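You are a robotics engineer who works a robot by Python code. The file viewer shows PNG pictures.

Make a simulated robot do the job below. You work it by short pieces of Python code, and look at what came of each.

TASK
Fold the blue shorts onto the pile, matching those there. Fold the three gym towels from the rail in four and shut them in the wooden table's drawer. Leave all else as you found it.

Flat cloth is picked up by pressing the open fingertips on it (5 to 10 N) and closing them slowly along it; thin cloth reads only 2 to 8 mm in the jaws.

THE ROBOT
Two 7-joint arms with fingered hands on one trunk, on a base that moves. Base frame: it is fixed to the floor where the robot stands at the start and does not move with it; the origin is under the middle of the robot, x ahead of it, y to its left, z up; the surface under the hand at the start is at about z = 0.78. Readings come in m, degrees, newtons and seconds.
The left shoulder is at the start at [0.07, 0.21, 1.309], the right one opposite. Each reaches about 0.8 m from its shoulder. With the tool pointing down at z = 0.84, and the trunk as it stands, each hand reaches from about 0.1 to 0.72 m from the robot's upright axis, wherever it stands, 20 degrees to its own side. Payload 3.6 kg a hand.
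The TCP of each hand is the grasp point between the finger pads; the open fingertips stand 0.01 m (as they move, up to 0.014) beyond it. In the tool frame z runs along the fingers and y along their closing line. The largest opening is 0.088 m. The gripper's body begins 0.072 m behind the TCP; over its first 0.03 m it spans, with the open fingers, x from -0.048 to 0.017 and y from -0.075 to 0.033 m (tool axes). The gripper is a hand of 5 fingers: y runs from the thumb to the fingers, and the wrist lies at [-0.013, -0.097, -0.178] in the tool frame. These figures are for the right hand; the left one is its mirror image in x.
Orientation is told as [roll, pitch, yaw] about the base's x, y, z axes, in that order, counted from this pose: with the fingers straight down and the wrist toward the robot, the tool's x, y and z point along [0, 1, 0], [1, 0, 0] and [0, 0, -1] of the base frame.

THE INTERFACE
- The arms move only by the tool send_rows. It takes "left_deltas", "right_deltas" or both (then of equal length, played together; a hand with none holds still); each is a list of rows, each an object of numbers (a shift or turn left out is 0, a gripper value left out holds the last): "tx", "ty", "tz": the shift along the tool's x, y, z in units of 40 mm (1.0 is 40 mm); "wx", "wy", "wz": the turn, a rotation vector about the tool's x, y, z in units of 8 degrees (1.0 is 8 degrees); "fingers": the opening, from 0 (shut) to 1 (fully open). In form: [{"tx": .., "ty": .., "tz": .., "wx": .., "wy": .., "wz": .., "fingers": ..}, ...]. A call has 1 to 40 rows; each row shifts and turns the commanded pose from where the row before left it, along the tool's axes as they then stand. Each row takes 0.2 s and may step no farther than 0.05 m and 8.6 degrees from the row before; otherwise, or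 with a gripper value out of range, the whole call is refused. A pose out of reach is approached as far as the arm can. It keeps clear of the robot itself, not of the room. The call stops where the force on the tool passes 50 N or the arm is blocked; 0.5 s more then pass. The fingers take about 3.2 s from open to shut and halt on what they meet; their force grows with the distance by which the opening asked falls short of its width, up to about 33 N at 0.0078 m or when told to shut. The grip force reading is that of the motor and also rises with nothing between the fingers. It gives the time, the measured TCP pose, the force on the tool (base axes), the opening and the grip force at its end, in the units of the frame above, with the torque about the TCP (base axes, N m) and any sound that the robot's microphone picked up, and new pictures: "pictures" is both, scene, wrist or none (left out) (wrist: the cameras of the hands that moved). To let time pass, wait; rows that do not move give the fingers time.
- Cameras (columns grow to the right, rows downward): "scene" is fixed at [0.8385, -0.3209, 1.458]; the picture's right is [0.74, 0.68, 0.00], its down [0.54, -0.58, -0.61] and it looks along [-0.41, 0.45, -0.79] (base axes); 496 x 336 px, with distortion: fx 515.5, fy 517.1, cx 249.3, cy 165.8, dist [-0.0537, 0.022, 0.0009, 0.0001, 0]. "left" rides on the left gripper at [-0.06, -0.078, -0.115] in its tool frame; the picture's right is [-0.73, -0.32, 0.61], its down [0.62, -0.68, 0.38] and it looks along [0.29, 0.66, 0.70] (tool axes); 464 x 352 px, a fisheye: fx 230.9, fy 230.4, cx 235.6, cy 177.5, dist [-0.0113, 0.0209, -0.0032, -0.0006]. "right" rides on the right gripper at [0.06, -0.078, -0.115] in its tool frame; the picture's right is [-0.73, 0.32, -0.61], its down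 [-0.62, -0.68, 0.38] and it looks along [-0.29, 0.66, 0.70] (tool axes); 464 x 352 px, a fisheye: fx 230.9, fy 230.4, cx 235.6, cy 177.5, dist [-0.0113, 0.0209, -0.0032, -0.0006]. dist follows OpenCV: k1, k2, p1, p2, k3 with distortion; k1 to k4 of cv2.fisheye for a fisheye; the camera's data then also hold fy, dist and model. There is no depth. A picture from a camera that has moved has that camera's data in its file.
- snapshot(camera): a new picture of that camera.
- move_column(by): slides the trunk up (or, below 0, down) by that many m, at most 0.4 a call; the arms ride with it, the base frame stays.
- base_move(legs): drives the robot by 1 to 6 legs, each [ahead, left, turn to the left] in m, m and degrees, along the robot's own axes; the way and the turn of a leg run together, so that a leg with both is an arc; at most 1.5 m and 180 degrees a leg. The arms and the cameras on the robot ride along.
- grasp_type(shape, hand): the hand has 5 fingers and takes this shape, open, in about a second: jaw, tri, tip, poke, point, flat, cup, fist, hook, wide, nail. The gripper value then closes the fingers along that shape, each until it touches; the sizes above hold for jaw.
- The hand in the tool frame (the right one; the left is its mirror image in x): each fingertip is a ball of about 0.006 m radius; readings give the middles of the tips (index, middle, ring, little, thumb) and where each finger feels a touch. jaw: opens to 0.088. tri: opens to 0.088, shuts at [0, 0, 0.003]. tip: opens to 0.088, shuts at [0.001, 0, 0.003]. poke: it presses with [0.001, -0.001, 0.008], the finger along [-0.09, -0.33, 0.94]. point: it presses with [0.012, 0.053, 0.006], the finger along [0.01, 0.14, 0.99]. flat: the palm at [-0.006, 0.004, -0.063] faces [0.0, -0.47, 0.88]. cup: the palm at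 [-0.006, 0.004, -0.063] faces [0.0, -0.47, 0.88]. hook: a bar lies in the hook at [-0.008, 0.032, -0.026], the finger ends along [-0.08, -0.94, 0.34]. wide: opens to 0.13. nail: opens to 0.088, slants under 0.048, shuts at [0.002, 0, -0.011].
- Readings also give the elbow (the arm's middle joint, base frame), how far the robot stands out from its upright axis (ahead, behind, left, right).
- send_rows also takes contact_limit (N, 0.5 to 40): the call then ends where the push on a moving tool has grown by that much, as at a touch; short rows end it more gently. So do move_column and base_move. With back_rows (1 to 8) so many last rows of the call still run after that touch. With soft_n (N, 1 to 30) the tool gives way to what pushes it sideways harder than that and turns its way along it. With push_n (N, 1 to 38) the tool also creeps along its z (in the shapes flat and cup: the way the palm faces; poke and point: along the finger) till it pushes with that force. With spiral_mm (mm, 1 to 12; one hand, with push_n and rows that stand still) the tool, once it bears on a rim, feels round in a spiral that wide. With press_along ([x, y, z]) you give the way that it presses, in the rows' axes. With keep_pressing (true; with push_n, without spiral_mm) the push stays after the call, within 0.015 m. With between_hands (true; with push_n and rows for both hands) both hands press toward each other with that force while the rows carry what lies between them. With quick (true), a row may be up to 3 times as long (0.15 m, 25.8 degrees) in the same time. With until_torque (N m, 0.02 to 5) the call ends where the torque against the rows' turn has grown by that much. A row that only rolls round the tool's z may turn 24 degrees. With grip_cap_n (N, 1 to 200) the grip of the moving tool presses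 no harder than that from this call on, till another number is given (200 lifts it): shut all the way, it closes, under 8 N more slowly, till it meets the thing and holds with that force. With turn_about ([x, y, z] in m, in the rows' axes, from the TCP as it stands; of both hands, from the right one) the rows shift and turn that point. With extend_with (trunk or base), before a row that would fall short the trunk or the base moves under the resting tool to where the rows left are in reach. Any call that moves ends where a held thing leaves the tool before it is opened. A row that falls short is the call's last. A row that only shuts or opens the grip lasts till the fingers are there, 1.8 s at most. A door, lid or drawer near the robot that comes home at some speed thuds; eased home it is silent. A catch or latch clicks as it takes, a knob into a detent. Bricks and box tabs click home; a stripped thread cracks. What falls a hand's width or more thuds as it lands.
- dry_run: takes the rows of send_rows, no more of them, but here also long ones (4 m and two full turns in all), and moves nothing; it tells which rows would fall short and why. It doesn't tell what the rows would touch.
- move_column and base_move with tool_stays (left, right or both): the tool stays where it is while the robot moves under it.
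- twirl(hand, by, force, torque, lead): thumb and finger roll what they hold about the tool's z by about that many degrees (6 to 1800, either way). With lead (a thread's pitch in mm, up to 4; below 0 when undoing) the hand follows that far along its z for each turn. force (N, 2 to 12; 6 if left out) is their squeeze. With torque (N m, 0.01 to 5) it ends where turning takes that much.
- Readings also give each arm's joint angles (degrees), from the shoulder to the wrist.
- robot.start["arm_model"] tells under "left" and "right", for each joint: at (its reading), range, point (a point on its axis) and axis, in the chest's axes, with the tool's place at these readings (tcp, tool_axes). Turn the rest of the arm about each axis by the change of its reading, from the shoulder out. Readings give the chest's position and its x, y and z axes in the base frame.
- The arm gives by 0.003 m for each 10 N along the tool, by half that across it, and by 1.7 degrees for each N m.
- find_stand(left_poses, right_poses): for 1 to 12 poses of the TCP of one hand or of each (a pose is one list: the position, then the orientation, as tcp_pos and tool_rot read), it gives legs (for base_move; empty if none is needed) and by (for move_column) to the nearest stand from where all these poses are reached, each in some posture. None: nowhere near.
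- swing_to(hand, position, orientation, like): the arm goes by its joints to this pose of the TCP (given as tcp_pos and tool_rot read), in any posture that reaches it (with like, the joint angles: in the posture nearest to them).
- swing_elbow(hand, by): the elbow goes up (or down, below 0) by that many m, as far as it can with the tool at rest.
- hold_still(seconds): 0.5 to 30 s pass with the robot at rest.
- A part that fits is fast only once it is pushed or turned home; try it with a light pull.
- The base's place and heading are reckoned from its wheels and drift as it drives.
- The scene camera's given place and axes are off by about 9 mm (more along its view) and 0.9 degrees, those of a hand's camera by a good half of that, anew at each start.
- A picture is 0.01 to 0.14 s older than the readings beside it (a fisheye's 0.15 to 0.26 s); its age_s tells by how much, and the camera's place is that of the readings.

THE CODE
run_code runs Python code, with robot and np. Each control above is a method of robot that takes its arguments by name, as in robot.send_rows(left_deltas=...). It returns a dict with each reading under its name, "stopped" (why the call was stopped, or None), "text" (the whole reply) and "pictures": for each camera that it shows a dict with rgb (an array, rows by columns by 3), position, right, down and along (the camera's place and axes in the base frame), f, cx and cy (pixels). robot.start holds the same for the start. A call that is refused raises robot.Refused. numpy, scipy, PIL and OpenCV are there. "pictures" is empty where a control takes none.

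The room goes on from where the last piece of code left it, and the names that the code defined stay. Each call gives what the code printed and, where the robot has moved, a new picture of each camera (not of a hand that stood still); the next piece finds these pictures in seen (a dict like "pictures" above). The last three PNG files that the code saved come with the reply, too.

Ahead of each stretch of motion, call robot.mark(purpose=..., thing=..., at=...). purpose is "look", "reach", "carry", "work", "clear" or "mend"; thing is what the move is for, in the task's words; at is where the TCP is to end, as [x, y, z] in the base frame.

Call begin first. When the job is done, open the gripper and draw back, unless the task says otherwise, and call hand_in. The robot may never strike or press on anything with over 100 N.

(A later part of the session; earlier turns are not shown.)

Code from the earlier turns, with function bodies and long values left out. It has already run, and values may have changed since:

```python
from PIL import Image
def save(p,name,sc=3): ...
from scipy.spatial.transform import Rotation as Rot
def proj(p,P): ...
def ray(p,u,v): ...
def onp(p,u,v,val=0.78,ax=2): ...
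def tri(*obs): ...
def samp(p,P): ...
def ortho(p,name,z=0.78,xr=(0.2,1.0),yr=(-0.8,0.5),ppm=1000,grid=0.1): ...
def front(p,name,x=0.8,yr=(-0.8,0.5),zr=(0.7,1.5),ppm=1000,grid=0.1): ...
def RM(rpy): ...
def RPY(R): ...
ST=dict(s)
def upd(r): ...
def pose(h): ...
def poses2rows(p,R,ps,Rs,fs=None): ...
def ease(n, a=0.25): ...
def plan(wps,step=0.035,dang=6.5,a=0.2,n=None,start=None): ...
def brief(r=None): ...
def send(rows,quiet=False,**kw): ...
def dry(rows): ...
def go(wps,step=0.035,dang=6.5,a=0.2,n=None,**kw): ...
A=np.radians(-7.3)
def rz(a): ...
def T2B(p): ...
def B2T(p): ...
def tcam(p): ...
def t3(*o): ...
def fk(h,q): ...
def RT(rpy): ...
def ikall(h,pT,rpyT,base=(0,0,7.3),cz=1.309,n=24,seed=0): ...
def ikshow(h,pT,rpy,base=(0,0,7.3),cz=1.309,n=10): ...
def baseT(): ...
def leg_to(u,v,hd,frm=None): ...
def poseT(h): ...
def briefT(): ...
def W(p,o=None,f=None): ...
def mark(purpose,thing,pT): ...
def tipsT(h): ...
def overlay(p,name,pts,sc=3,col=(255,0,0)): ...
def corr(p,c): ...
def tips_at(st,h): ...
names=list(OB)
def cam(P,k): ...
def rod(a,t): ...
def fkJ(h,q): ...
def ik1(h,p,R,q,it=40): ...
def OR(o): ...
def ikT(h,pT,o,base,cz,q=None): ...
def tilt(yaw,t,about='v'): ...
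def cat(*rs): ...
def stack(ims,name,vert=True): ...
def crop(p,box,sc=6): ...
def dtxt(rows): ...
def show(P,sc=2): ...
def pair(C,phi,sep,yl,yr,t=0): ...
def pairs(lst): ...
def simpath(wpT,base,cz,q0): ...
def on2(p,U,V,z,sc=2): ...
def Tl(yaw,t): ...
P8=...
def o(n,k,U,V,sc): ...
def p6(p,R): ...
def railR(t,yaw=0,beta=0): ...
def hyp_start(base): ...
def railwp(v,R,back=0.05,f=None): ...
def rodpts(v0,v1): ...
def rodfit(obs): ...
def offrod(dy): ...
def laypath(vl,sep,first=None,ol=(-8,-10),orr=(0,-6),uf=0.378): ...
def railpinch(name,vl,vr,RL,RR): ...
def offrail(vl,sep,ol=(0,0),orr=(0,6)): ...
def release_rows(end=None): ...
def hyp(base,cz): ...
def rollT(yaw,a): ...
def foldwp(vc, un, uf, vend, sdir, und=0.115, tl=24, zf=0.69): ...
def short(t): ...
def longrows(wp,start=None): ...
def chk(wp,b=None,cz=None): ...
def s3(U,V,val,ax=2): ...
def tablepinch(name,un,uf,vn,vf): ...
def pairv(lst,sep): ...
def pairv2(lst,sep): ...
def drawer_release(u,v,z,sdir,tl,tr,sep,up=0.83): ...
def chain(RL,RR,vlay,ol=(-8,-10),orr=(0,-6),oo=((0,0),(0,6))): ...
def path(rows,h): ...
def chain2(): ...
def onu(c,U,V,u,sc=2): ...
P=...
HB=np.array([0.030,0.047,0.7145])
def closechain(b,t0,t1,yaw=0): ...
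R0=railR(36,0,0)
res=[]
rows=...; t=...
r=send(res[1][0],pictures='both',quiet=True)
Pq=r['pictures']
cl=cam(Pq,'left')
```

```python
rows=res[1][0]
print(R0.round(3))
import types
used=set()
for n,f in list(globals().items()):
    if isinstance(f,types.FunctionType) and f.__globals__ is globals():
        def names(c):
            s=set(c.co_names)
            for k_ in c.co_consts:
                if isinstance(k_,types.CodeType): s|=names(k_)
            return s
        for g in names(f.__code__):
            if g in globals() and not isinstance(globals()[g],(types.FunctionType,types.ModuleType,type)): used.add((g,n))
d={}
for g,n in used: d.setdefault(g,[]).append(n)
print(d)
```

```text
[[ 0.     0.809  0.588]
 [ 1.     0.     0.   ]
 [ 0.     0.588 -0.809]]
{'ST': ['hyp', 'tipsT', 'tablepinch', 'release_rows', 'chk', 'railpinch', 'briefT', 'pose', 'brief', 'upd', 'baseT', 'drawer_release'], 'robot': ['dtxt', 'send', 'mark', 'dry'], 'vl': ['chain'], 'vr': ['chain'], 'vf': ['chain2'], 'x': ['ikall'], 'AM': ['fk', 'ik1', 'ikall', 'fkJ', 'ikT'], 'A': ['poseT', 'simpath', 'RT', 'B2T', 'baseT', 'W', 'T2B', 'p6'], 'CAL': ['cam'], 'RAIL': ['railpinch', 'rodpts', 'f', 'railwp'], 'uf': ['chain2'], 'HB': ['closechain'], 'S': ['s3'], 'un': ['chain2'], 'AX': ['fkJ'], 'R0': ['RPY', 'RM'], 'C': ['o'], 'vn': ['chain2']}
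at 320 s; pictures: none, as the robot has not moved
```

```python
R0=np.array([[0.,1,0],[1,0,0],[0,0,-1]])
RH0=railR(36,0,0);RH1=railR(42,0,0)
briefT()
def replay(p,R,rws):
    out=[]
    for r_ in rws:
        p=p+R@np.array([r_.get('tx',0),r_.get('ty',0),r_.get('tz',0)])*0.04
        R=R@Rot.from_rotvec(np.radians(8*np.array([r_.get('wx',0),r_.get('wy',0),r_.get('wz',0)]))).as_matrix()
        out.append((p,R))
    return out
tr=replay(np.array([-0.0254,0.1034,0.8503]),RM([0.5,-10,-89.8]),rows['left_deltas'])
for p,R in tr[::3]+tr[-1:]: print(p.round(3),'cam',(p+R@[-0.06,-0.078,-0.115]).round(3),'wrist',(p+R@[0.013,-0.097,-0.178]).round(3))
tr=replay(np.array([0.1163,0.1024,0.8507]),RM([0.1,11.8,90.1]),rows['right_deltas'])
for p,R in tr[::3]+tr[-1:]: print(p.round(3),'cam',(p+R@[0.06,-0.078,-0.115]).round(3),'wrist',(p+R@[-0.013,-0.097,-0.178]).round(3))
a=P['scene']['rgb'].astype(float);b=Pq['scene']['rgb'].astype(float)
Image.fromarray(np.clip(np.abs(a-b)*4,0,255).astype(np.uint8)).resize((992,672)).save('d.png')
```

```text
T base [-0.222  0.009  4.1  ] out [0.48, 0.27, 0.37, 0.55]
  T left [-0.0014  0.1112  0.7428] [ 42.1 -28.2 -22.8] elbow [-0.282  0.306  0.964]
  T right [ 0.2211 -0.119   1.0097] [-33.2 -13.1  63.5] elbow [-0.006 -0.468  1.191]
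[-0.026  0.103  0.849] cam [-0.091  0.198  0.947] wrist [-0.021  0.229  1.008]
[-0.026  0.098  0.84 ] cam [-0.125  0.179  0.922] wrist [-0.074  0.219  0.996]
[-0.026  0.096  0.825] cam [-0.156  0.152  0.879] wrist [-0.134  0.198  0.963]
[-0.024  0.095  0.806] cam [-0.171  0.118  0.833] wrist [-0.178  0.166  0.919]
[-0.017  0.1    0.781] cam [-0.166  0.077  0.796] wrist [-0.194  0.123  0.878]
[-0.006  0.109  0.753] cam [-0.143  0.043  0.758] wrist [-0.19   0.082  0.835]
[-0.002  0.112  0.743] cam [-0.133  0.035  0.746] wrist [-0.185  0.07   0.822]
[0.119 0.098 0.854] cam [0.057 0.044 0.981] wrist [0.129 0.037 1.048]
[0.142 0.06  0.881] cam [0.061 0.003 0.995] wrist [ 0.123 -0.014  1.069]
[0.167 0.015 0.914] cam [ 0.064 -0.043  1.008] wrist [ 0.112 -0.073  1.089]
[ 0.187 -0.028  0.945] cam [ 0.067 -0.082  1.02 ] wrist [ 0.101 -0.121  1.104]
[ 0.204 -0.07   0.975] cam [ 0.073 -0.114  1.037] wrist [ 0.094 -0.157  1.123]
[ 0.217 -0.107  1.002] cam [ 0.077 -0.141  1.051] wrist [ 0.087 -0.187  1.137]
[ 0.22  -0.118  1.01 ] cam [ 0.078 -0.148  1.054] wrist [ 0.084 -0.195  1.14 ]
at 320 s; pictures: d.png
```

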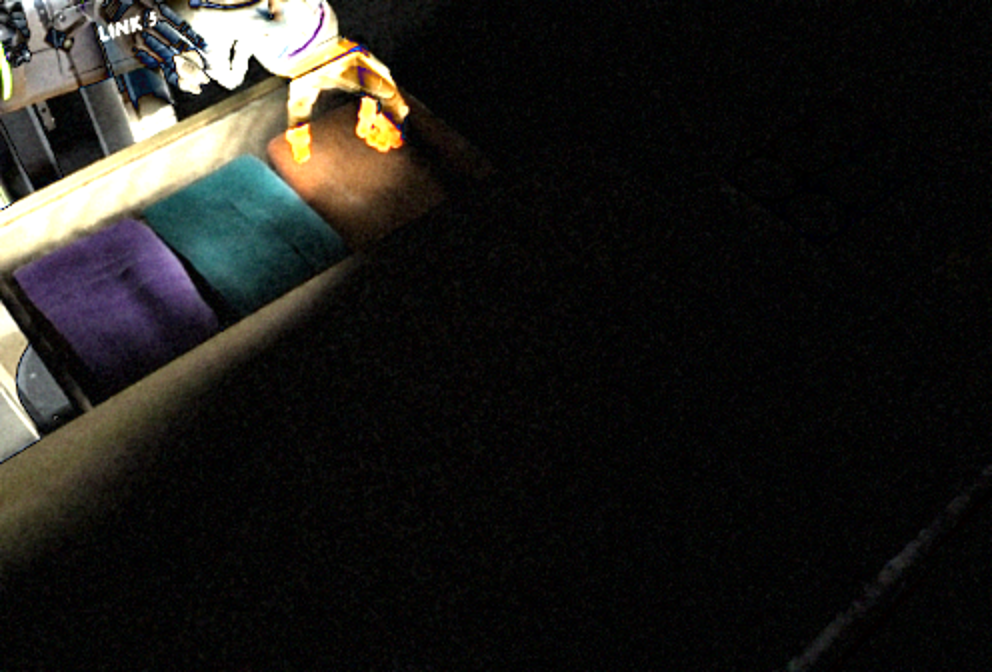

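```python
wp={'left':[W(HB-0.05*RH0[:,2],RH0,0.34)]}
rows=plan(wp);t=dtxt(rows);print(t,len(rows['left_deltas']))
full={'left':wp['left']+[W(HB,RH0),W(HB+[0.14,0,0],railR(39)),W(HB+[0.288,0,0],RH1),W(HB+[0.288,0,0]-0.1*RH1[:,2],RH1)]}
print(chk(full))
p_,R_=pose('left');e=replay(p_,R_,rows['left_deltas'])[-1];print(B2T(e[0]).round(4),(rz(A).T@e[1]).round(3))
if 'every row' in t and chk(full)=='ok':
    mark('mend',"the drawer's handle",HB-0.05*RH0[:,2])
    r=send(rows,pictures='both',quiet=True);print(r['stopped']);briefT();Pr=r['pictures'];print(tipsT('left').round(4),ST['left_contact_force'])
    cl=cam(Pr,'left');save(Pr['left'],'l.png',2)
    ortho(cl,'o1.png',z=0.7145,xr=(-0.03,0.10),yr=(-0.05,0.16),ppm=4000,grid=0.01)
```

```text
every row is in reach 7
ok
[6.00e-04 4.70e-02 7.55e-01] [[-0.     0.809  0.588]
 [ 1.     0.    -0.   ]
 [-0.     0.588 -0.809]]
None
  T base [-0.222  0.009  4.1  ] out [0.48, 0.27, 0.37, 0.55]
  T left [4.00e-04 4.70e-02 7.55e-01] [ -0.1 -36.1  -0.2] elbow [-0.285  0.306  0.966]
  T right [ 0.2211 -0.1189  1.0098] [-33.2 -13.1  63.5] elbow [-0.006 -0.468  1.192]
[[ 0.0196  0.042   0.7654]
 [ 0.0202  0.0558  0.7638]
 [ 0.0174  0.0703  0.7673]
 [ 0.0127  0.0828  0.7763]
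 [-0.0146  0.0467  0.7402]] [-0.9, 2.3, 0.8]
at 322 s; pictures: scene, left, l.png, o1.png
```

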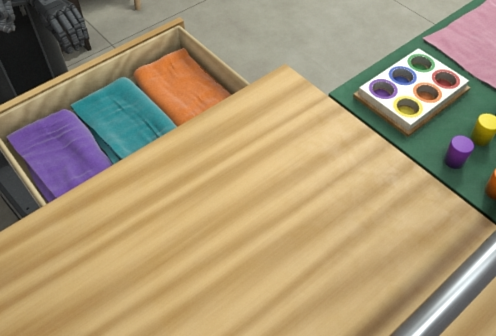

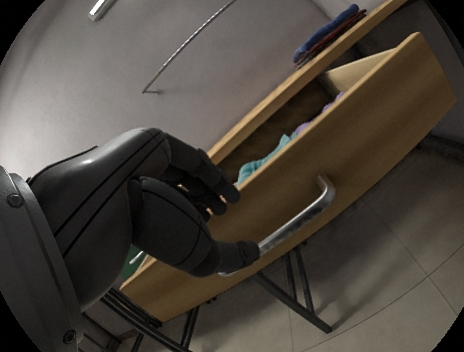

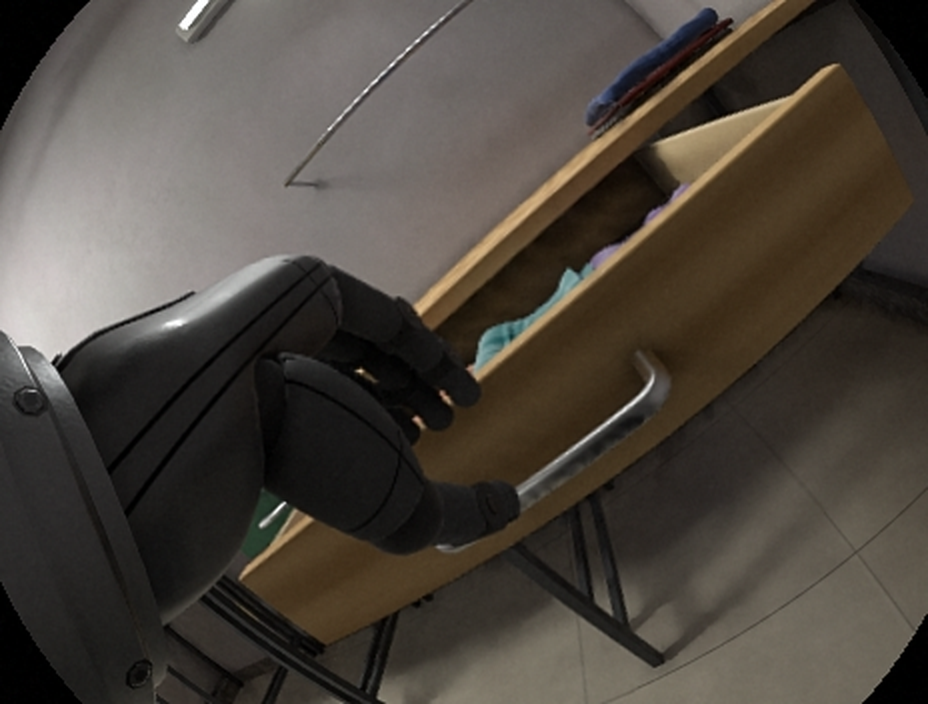

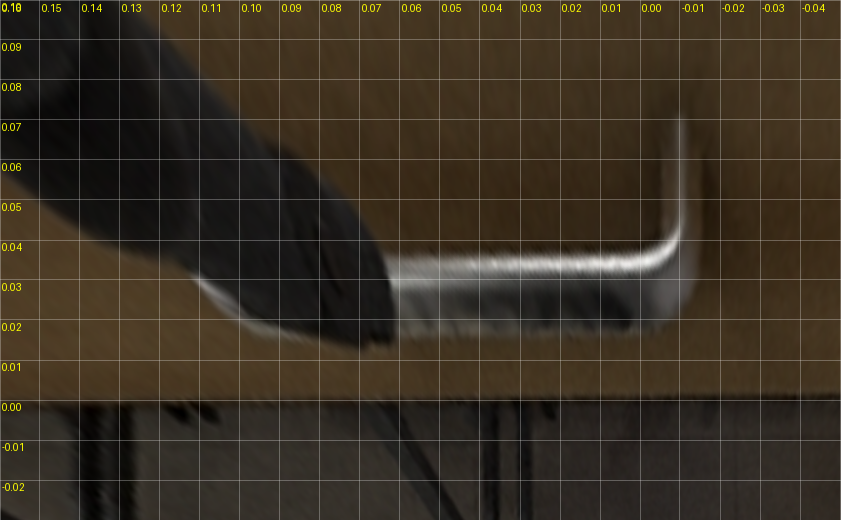

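```python
HB=np.array([0.029,0.047,0.7138])
mark('reach',"the drawer's handle",HB)
r=go({'left':[W(HB+0.002*RH0[:,2],RH0)]},step=0.012,contact_limit=6,quiet=True);print(r['stopped']);briefT()
if not r['stopped']:
    r=send({'left_deltas':[{'fingers':0}]*2},grip_cap_n=25,quiet=True);print(ST['left_width'],ST['left_contact_force'],ST['left_gripper_force'])
    if 0.004<ST['left_width']<0.016:
        p0=B2T(pose('left')[0])
        mark('work',"the wooden table's drawer",p0+[0.283,0,0])
        r=go({'left':[W(p0+[0.262,0,0],RH1)]},step=0.02,a=0.3,pictures='both',quiet=True);print(r['stopped'],ST['left_contact_force'],ST['left_width']);briefT();show(r['pictures'],2)
        print([l for l in r['text'].split('\n') if 'sound' in l or 'hear' in l])
```

```text
None
  T base [-0.222  0.009  4.1  ] out [0.48, 0.27, 0.35, 0.55]
  T left [0.0303 0.0471 0.7123] [  0.  -36.1   0.3] elbow [-0.258  0.287  0.951]
  T right [ 0.2212 -0.119   1.0097] [-33.2 -13.1  63.5] elbow [-0.006 -0.468  1.192]
0.0 [2.4, 0.8, 1.1] 24.8
at 327 s; pictures: scene, left
```

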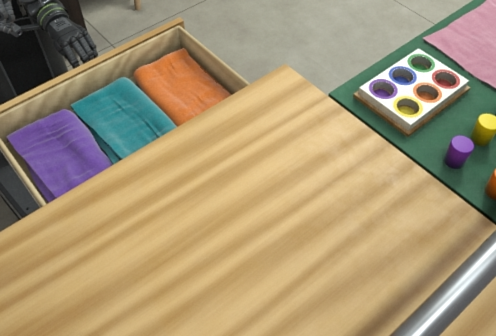

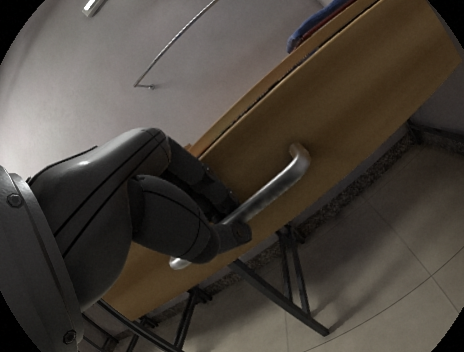

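```python
print(r['text'][:1500]);print(tipsT('left').round(4))
crop(seen['left'],(150,130,330,290),5).save('c.png')
```

```text
t: 326.7
left_tcp_pos: [0.0374, 0.0426, 0.7103]
left_tool_rot: [0.6, -35.7, -7.7]
left_contact_force: [2.4, 0.8, 1.1]
left_mean force: [0.04, 1.77, 1.29]
left_wrist_torque: [0.28, 0.01, -0.48]
left_width: 0.0
left_gripper_force: 24.8
left_shape: jaw
left_fingertips: [[-0.0041, 0.0038, 0.0018], [0.0111, 0.0011, 0.0028], [0.0233, 0.0052, -0.0001], [0.0357, 0.0028, -0.0106], [0.0002, -0.0075, 0.0014]]
left_touch: [[-0.0053, 0.0022, -0.0024], [0.0106, -0.0002, 0.0002], [0.0237, 0.002, -0.0021], [0.0374, 0.0006, -0.0067], [0.0, -0.0063, -0.0026]]
left_joint angles: [-18.6, 17.6, -63.0, 87.8, -94.1, -59.8, 109.8]
left_elbow: [-0.218, 0.317, 0.951]
right_tcp_pos: [0.2047, -0.1464, 1.0095]
right_tool_rot: [-33.2, -13.1, 56.2]
right_contact_force: [-0.1, 0.6, 0.4]
right_mean force: [-0.01, 0.65, 0.4]
right_wrist_torque: [-0.04, 0.04, -0.05]
right_width: 0.0541
right_gripper_force: 0.0
right_shape: wide
right_fingertips: [[0.0049, 0.0334, 0.0042], [-0.0085, 0.0329, 0.0032], [-0.0232, 0.0327, 0.0003], [-0.0362, 0.0348, -0.0101], [-0.0001, -0.0343, 0.0019]]
right_joint angles: [66.9, 72.3, -91.2, 143.4, 12.3, -47.2, 31.8]
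right_elbow: [-0.065, -0.464, 1.192]
left joints allow a turn about the tool's z of: [230.0, -70.0]
trunk travel left (down, up): [-0.775, 0.165]
robot x, y, heading: [-0.2191, 0.0367, -3.2]
stands out: [0.48, 0.27, 0.35, 0.55]
chest position: [-0.2181, 0.0368, 1.2395]
chest axes: [[0.9985, -0.0539, -0.0015], [0.0539, 0.9985, 0.0012], [0.0015, -0.0013, 1.0]]
[[0.0358 0.0429 0.711 ]
 [0.0342 0.0581 0.7088]
 [0.0359 0.0703 0.7136]
 [0.0278 0.0826 0.7208]
 [0.0264 0.0473 0.7048]]
at 327 s; pictures: c.png
```

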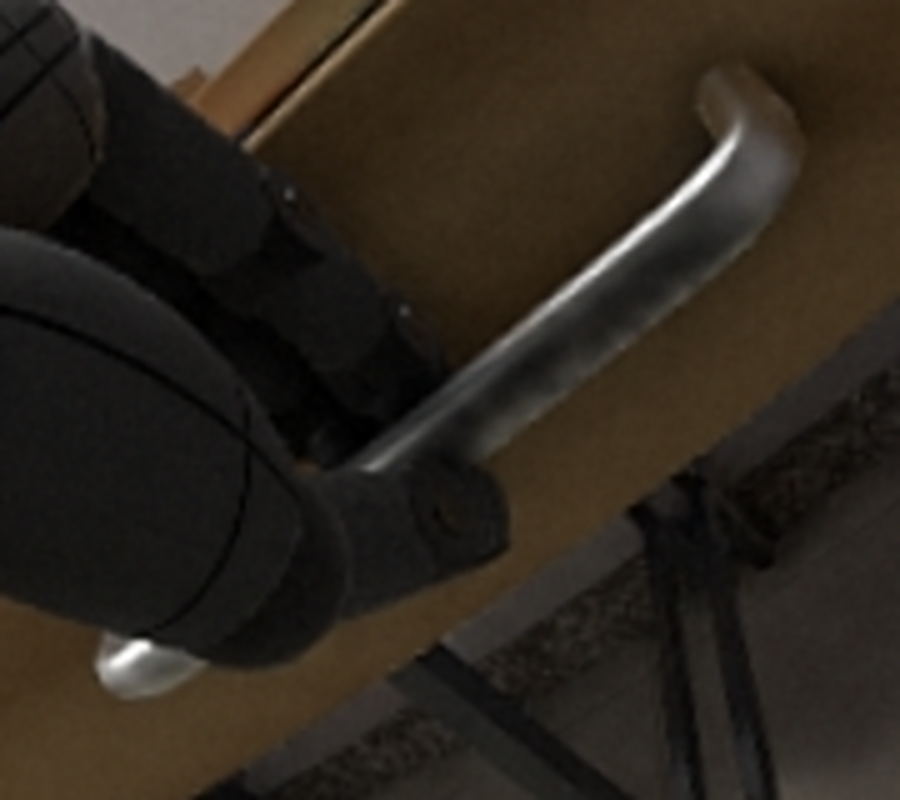

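```python
p0=B2T(pose('left')[0]);p0[2]=0.7115;p0[1]=0.047
mark('work',"the wooden table's drawer",p0+[0.283,0,0])
rows=plan({'left':[W(p0+[0.262,0,0],RH1)]},step=0.02,a=0.3);t=dtxt(rows);print(t)
if 'every row' in t:
    r=send(rows,pictures='both',quiet=True);print(r['stopped'],ST['left_contact_force'],ST['left_width'],r.get('left_touch'));briefT();show(r['pictures'],2)
    print([l for l in r['text'].split('\n') if 'sound' in l or 'hear' in l])
```

```text
every row is in reach
None [-14.1, 4.3, -7.2] 0.0007 [None, None, None, [0.036, -0.001, -0.0112], [-0.0009, -0.009, -0.0064]]
  T base [-0.222  0.009  4.1  ] out [0.52, 0.27, 0.28, 0.55]
  T left [0.2874 0.048  0.7079] [ -0.3 -42.2   0.1] elbow [-0.081  0.224  0.944]
  T right [ 0.2213 -0.1188  1.0097] [-33.2 -13.1  63.5] elbow [-0.007 -0.469  1.192]
[]
at 331 s; pictures: scene, left, l.png, s.png
```

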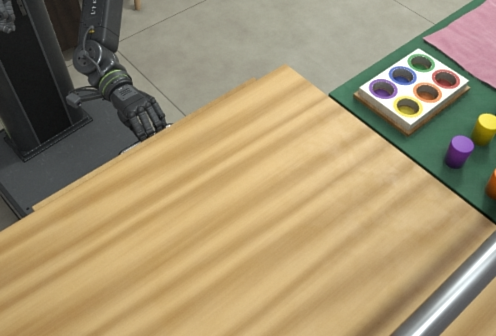

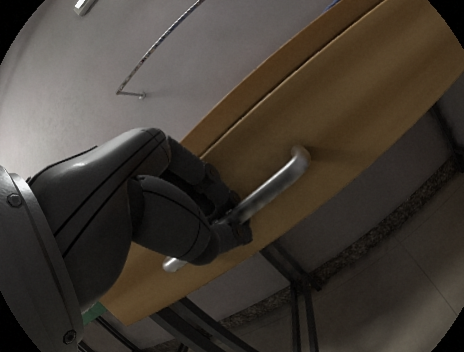

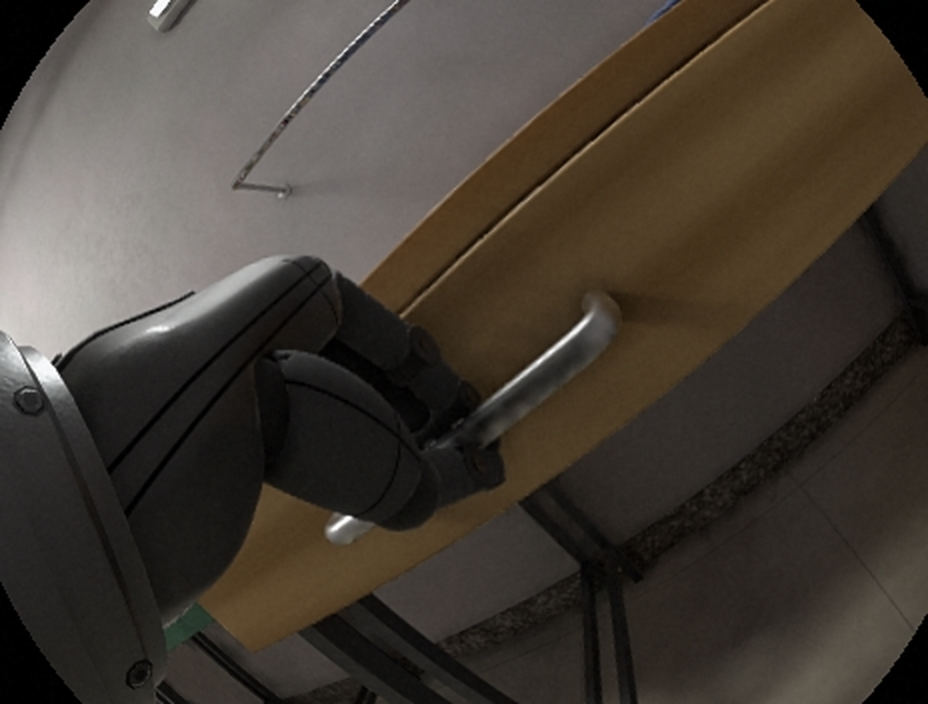

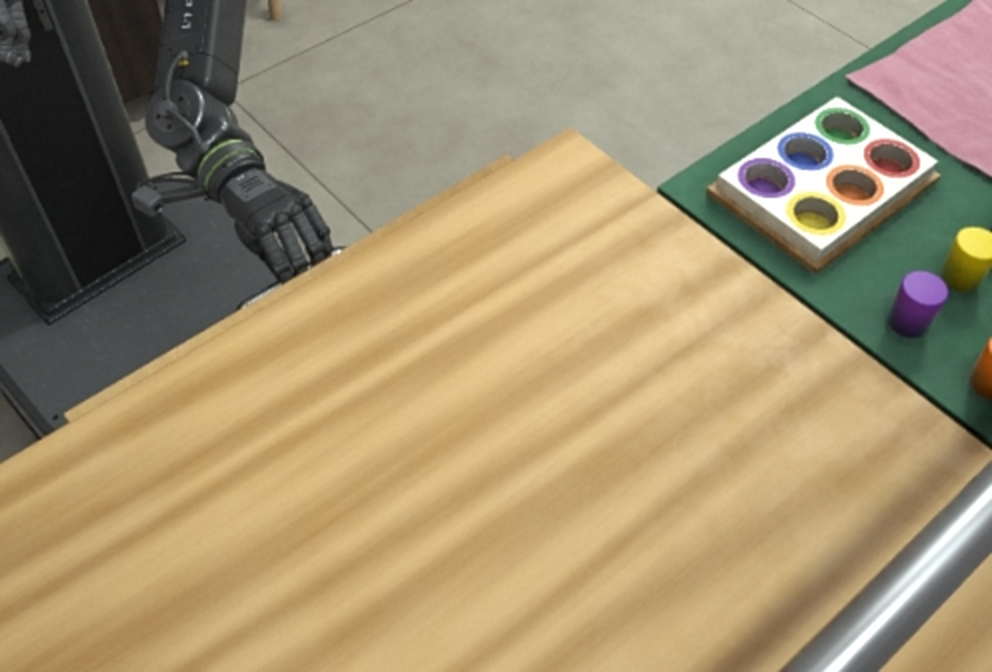

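```python
p_,R_=pose('left');d=R_.T@(rz(A)@np.array([1,0,0.]))
def rowv(s): return {'tx':float(d[0]*s/0.04),'ty':float(d[1]*s/0.04),'tz':float(d[2]*s/0.04)}
rws=[rowv(s) for s in [0.004]*5+[0.0025]*8]
r=send({'left_deltas':rws},contact_limit=8,pictures='both',quiet=True);print(r['stopped'],ST['left_contact_force'],ST['left_width'],r.get('left_touch'));briefT();show(r['pictures'],2)
print([l for l in r['text'].split('\n') if 'sound' in l or 'hear' in l]);print(tipsT('left').round(4))
```

```text
None [-20.7, 4.5, -10.0] 0.0007 [None, None, None, [0.0351, -0.0019, -0.0123], [-0.0018, -0.01, -0.0076]]
  T base [-0.222  0.009  4.1  ] out [0.56, 0.27, 0.27, 0.55]
  T left [0.3254 0.0481 0.7076] [ -0.4 -41.8   0.4] elbow [-0.046  0.204  0.958]
  T right [ 0.2207 -0.119   1.0098] [-33.3 -13.1  63.5] elbow [-0.007 -0.469  1.192]
['heard: thud']
[[0.3219 0.0426 0.7057]
 [0.321  0.0558 0.7043]
 [0.3234 0.0693 0.7091]
 [0.3195 0.0838 0.7169]
 [0.3193 0.0483 0.6993]]
at 334 s; pictures: scene, left, l.png, s.png
```

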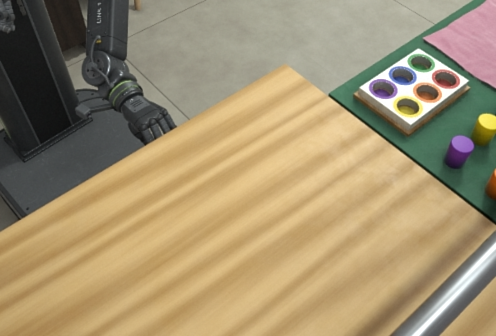

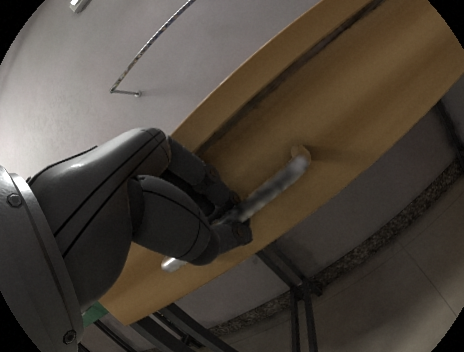

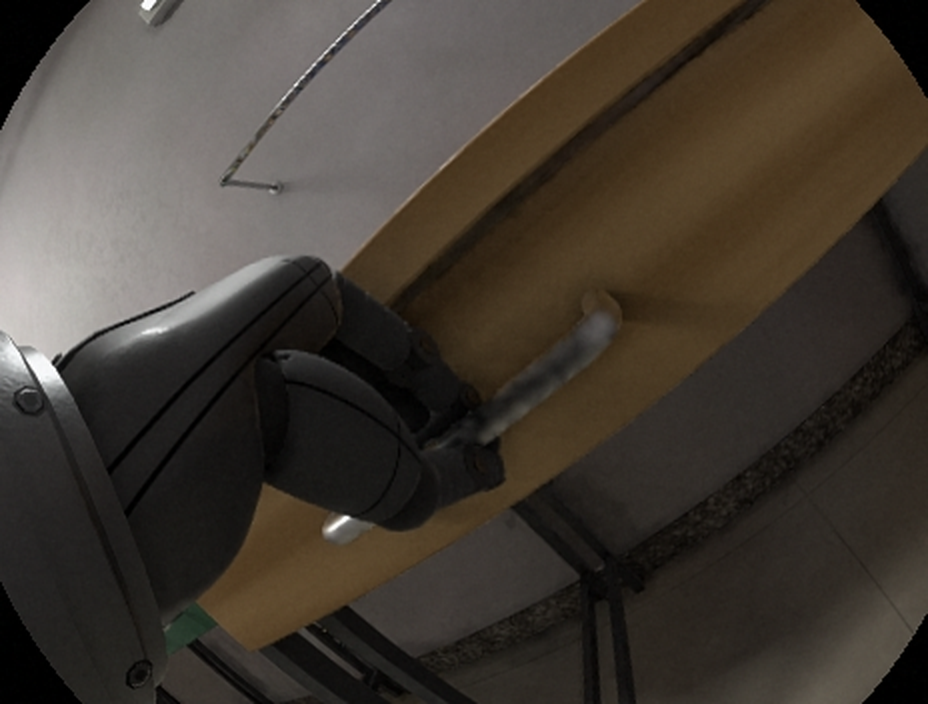

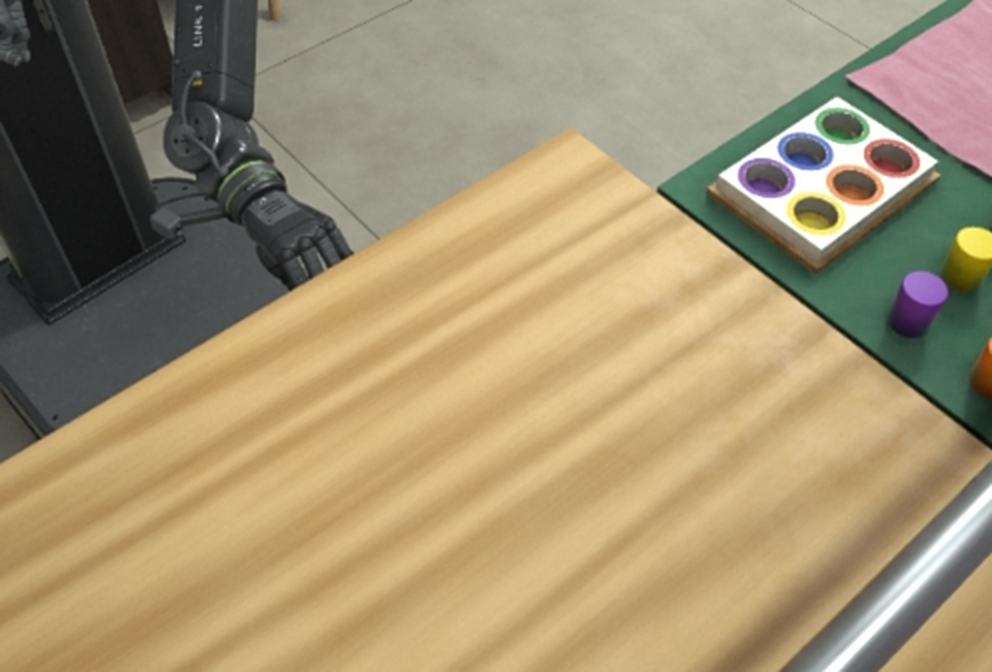

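```python
mark('clear',"the wooden table's drawer",[0.15,0.13,0.87])
r=send({'left_deltas':[{'ty':-0.004/0.04,'tz':-0.0005/0.04}]*2},quiet=True);print(ST['left_contact_force']);briefT()
BAR=np.array([0.312,0.047,0.7125])
p_,R_=pose('left');b_=R_.T@(T2B(BAR)-p_);print('bar in tool',b_.round(4))
r=send({'left_deltas':[{'fingers':0.14,'ty':float(b_[1]*0.5/0.04),'tz':-0.001/0.04},{'fingers':0.27,'ty':float(b_[1]*0.5/0.04),'tz':-0.002/0.04},{'fingers':0.27}]},quiet=True);print(ST['left_contact_force'],ST['left_width'],r.get('left_touch'));briefT();print(tipsT('left').round(4))
```

```text
[-7.6, 2.4, -1.2]
  T base [-0.222  0.009  4.1  ] out [0.56, 0.27, 0.27, 0.55]
  T left [0.3239 0.048  0.7059] [ -0.6 -42.    0.5] elbow [-0.047  0.204  0.957]
  T right [ 0.2216 -0.1191  1.0094] [-33.2 -13.1  63.5] elbow [-0.006 -0.468  1.192]
bar in tool [-0.0011 -0.0044 -0.0129]
[-1.7, 1.9, 0.6] 0.0234 [None, [0.009, 0.033, -0.0006], None, None, None]
  T base [-0.222  0.009  4.1  ] out [0.57, 0.27, 0.27, 0.55]
  T left [0.3207 0.0481 0.7081] [ -0.8 -41.9   0.9] elbow [-0.053  0.206  0.955]
  T right [ 0.2214 -0.1191  1.0094] [-33.2 -13.1  63.5] elbow [-0.007 -0.469  1.192]
[[0.3365 0.0431 0.718 ]
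 [0.3343 0.0578 0.7172]
 [0.3338 0.0717 0.7205]
 [0.328  0.0837 0.7282]
 [0.3078 0.0478 0.6937]]
at 336 s; pictures: scene, left
```

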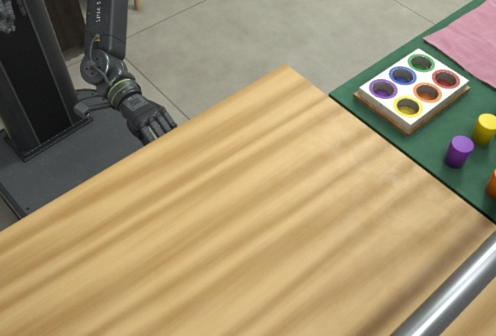

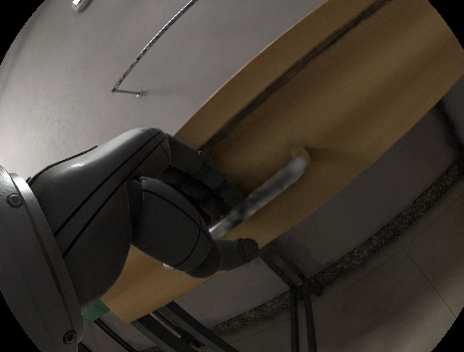

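```python
p_,R_=pose('left');pT=B2T(p_);RT_=rz(A).T@R_
wp={'left':[W(pT-0.03*RT_[:,2]-0.003*RT_[:,1],RH1,0.27),W(pT-0.07*RT_[:,2]-0.006*RT_[:,1],RH1,0.3),W([0.16,0.11,0.84],railR(30),1.0)]}
rows=plan(wp,step=0.022,a=0.3);t=dtxt(rows);print(t,len(rows['left_deltas']))
if 'every row' in t:
    mark('clear',"the wooden table's drawer",[0.16,0.11,0.84])
    r=send(rows,pictures='both',quiet=True);print(r['stopped'],ST['left_contact_force'],[l for l in r['text'].split('\n') if 'hear' in l]);briefT()
    Pz={k:robot.snapshot(camera=k)['pictures'][k] for k in ('scene','left','right')};show(Pz,2)
```

```text
every row is in reach 13
None [-0.3, 1.6, 0.5] []
  T base [-0.222  0.009  4.1  ] out [0.48, 0.27, 0.4, 0.55]
  T left [0.1599 0.1098 0.8396] [ -0.4 -30.3  -0.2] elbow [-0.214  0.339  0.956]
  T right [ 0.2213 -0.1186  1.0097] [-33.2 -13.1  63.5] elbow [-0.007 -0.469  1.191]
at 339 s; pictures: scene, left, r.png, l.png, s.png
```

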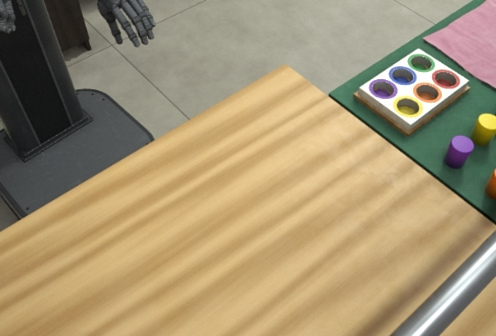

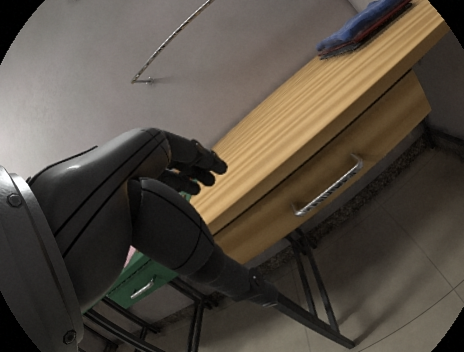

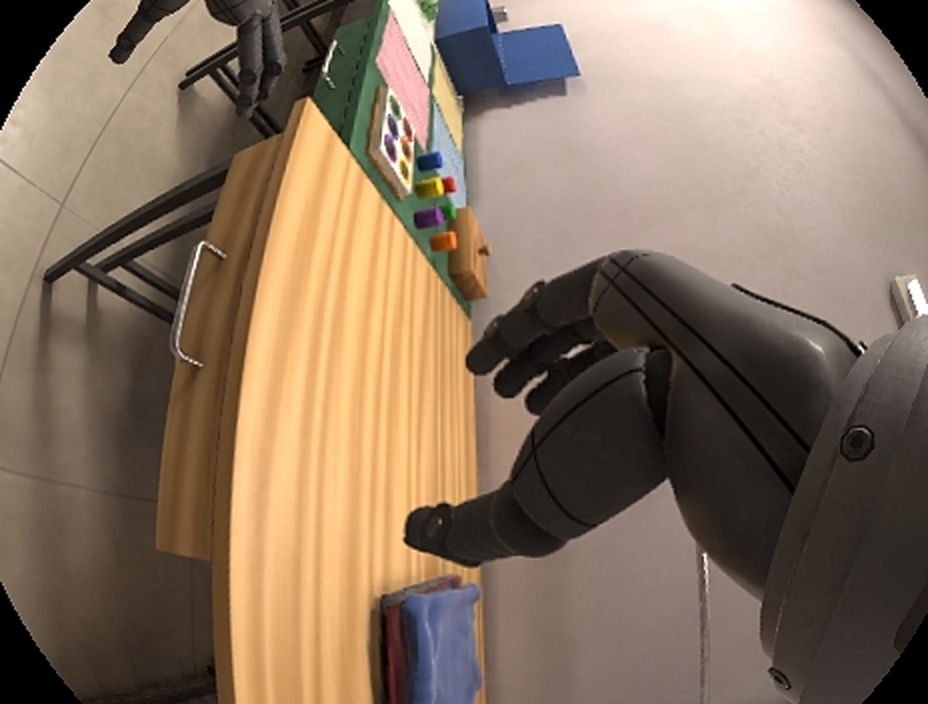

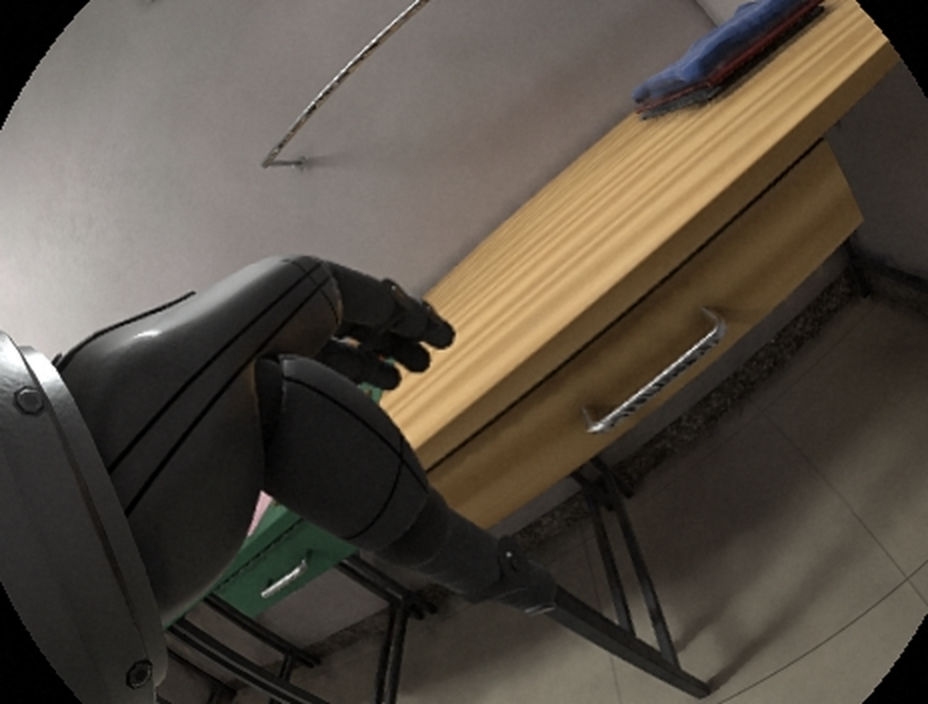

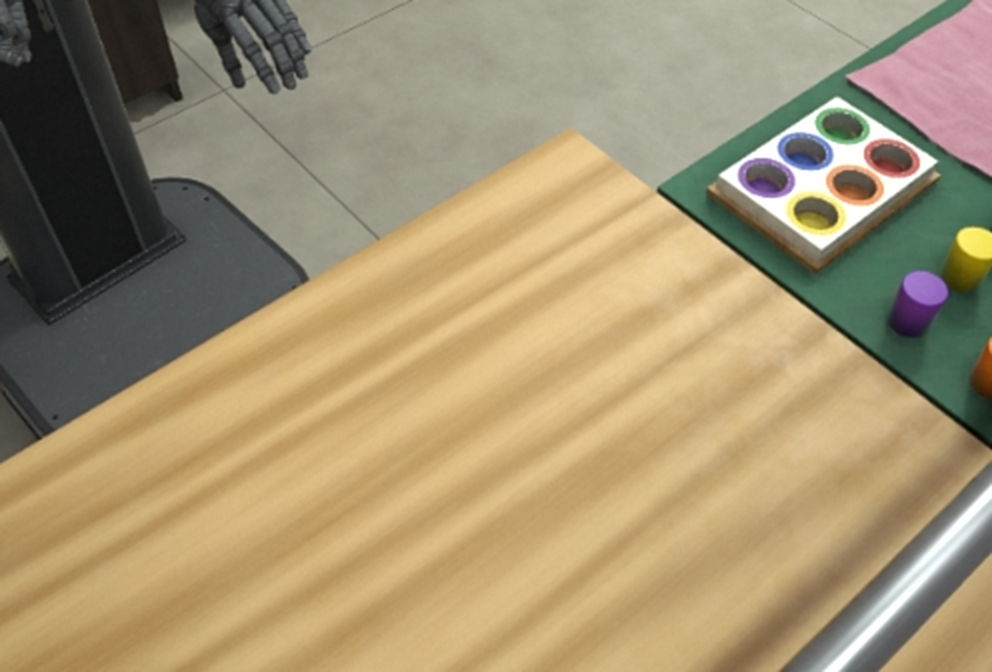

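```python
ims=[ortho(cam(Q,k),None,z=0.7135,xr=(0.26,0.40),yr=(-0.22,0.32),ppm=2000,grid=0.02) for Q,k in ((Pz,'right'),(Pz,'left'))]
stack(ims,'o1.png',True)
ims=[ortho(cam(Q,k),None,z=0.83,xr=(0.5,0.95),yr=(-0.6,-0.15),ppm=1200,grid=0.05) for Q,k in ((Pz,'right'),(P8,'right'),(P8,'left'))]
stack(ims,'o2.png',False)
a=robot.start['pictures']['scene']['rgb'];b=Pz['scene']['rgb']
Image.fromarray(np.concatenate([a,b],1)).resize((1488,504)).save('d.png')
```

```text
at 339 s; pictures: o1.png, o2.png, d.png
```

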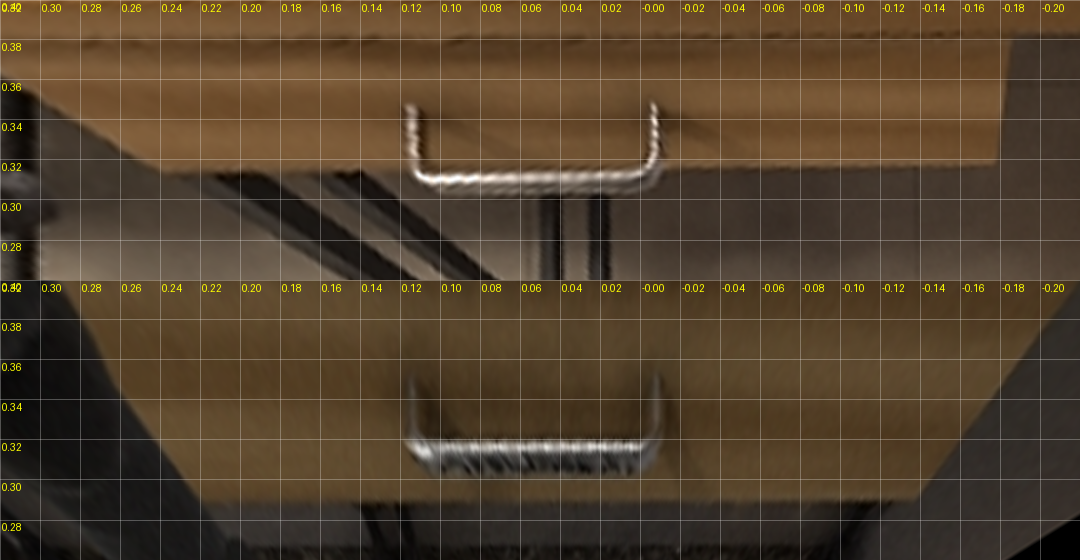

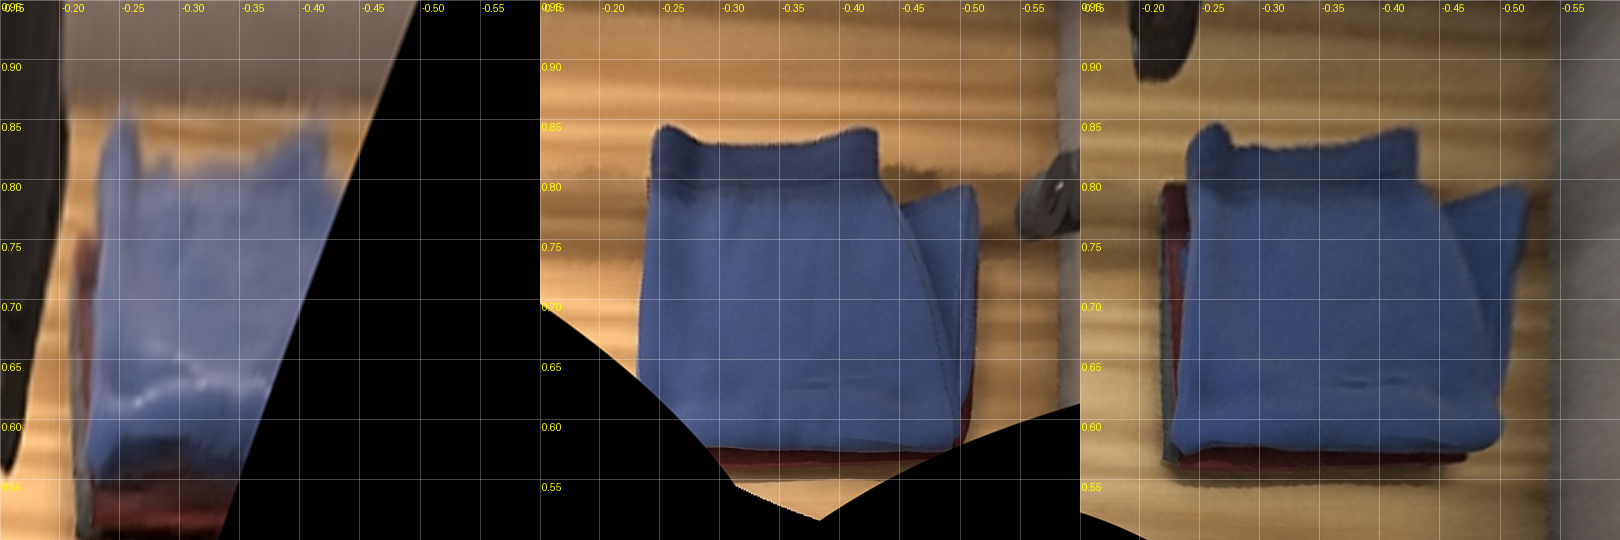

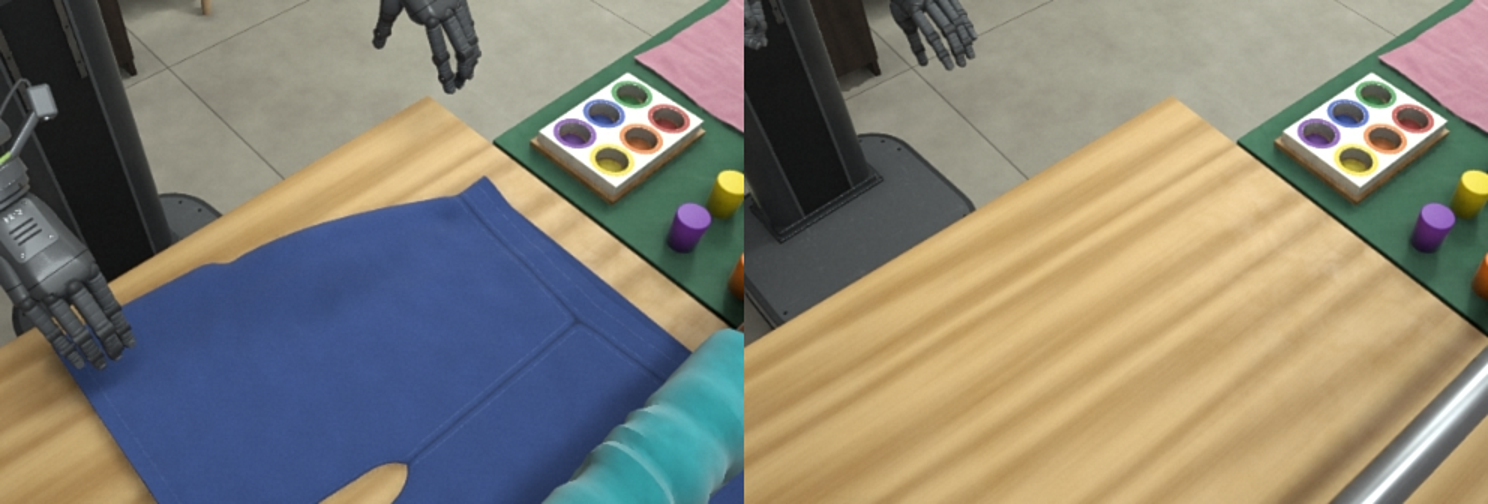

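Request:
hand_in()

```text
Handed in.
```

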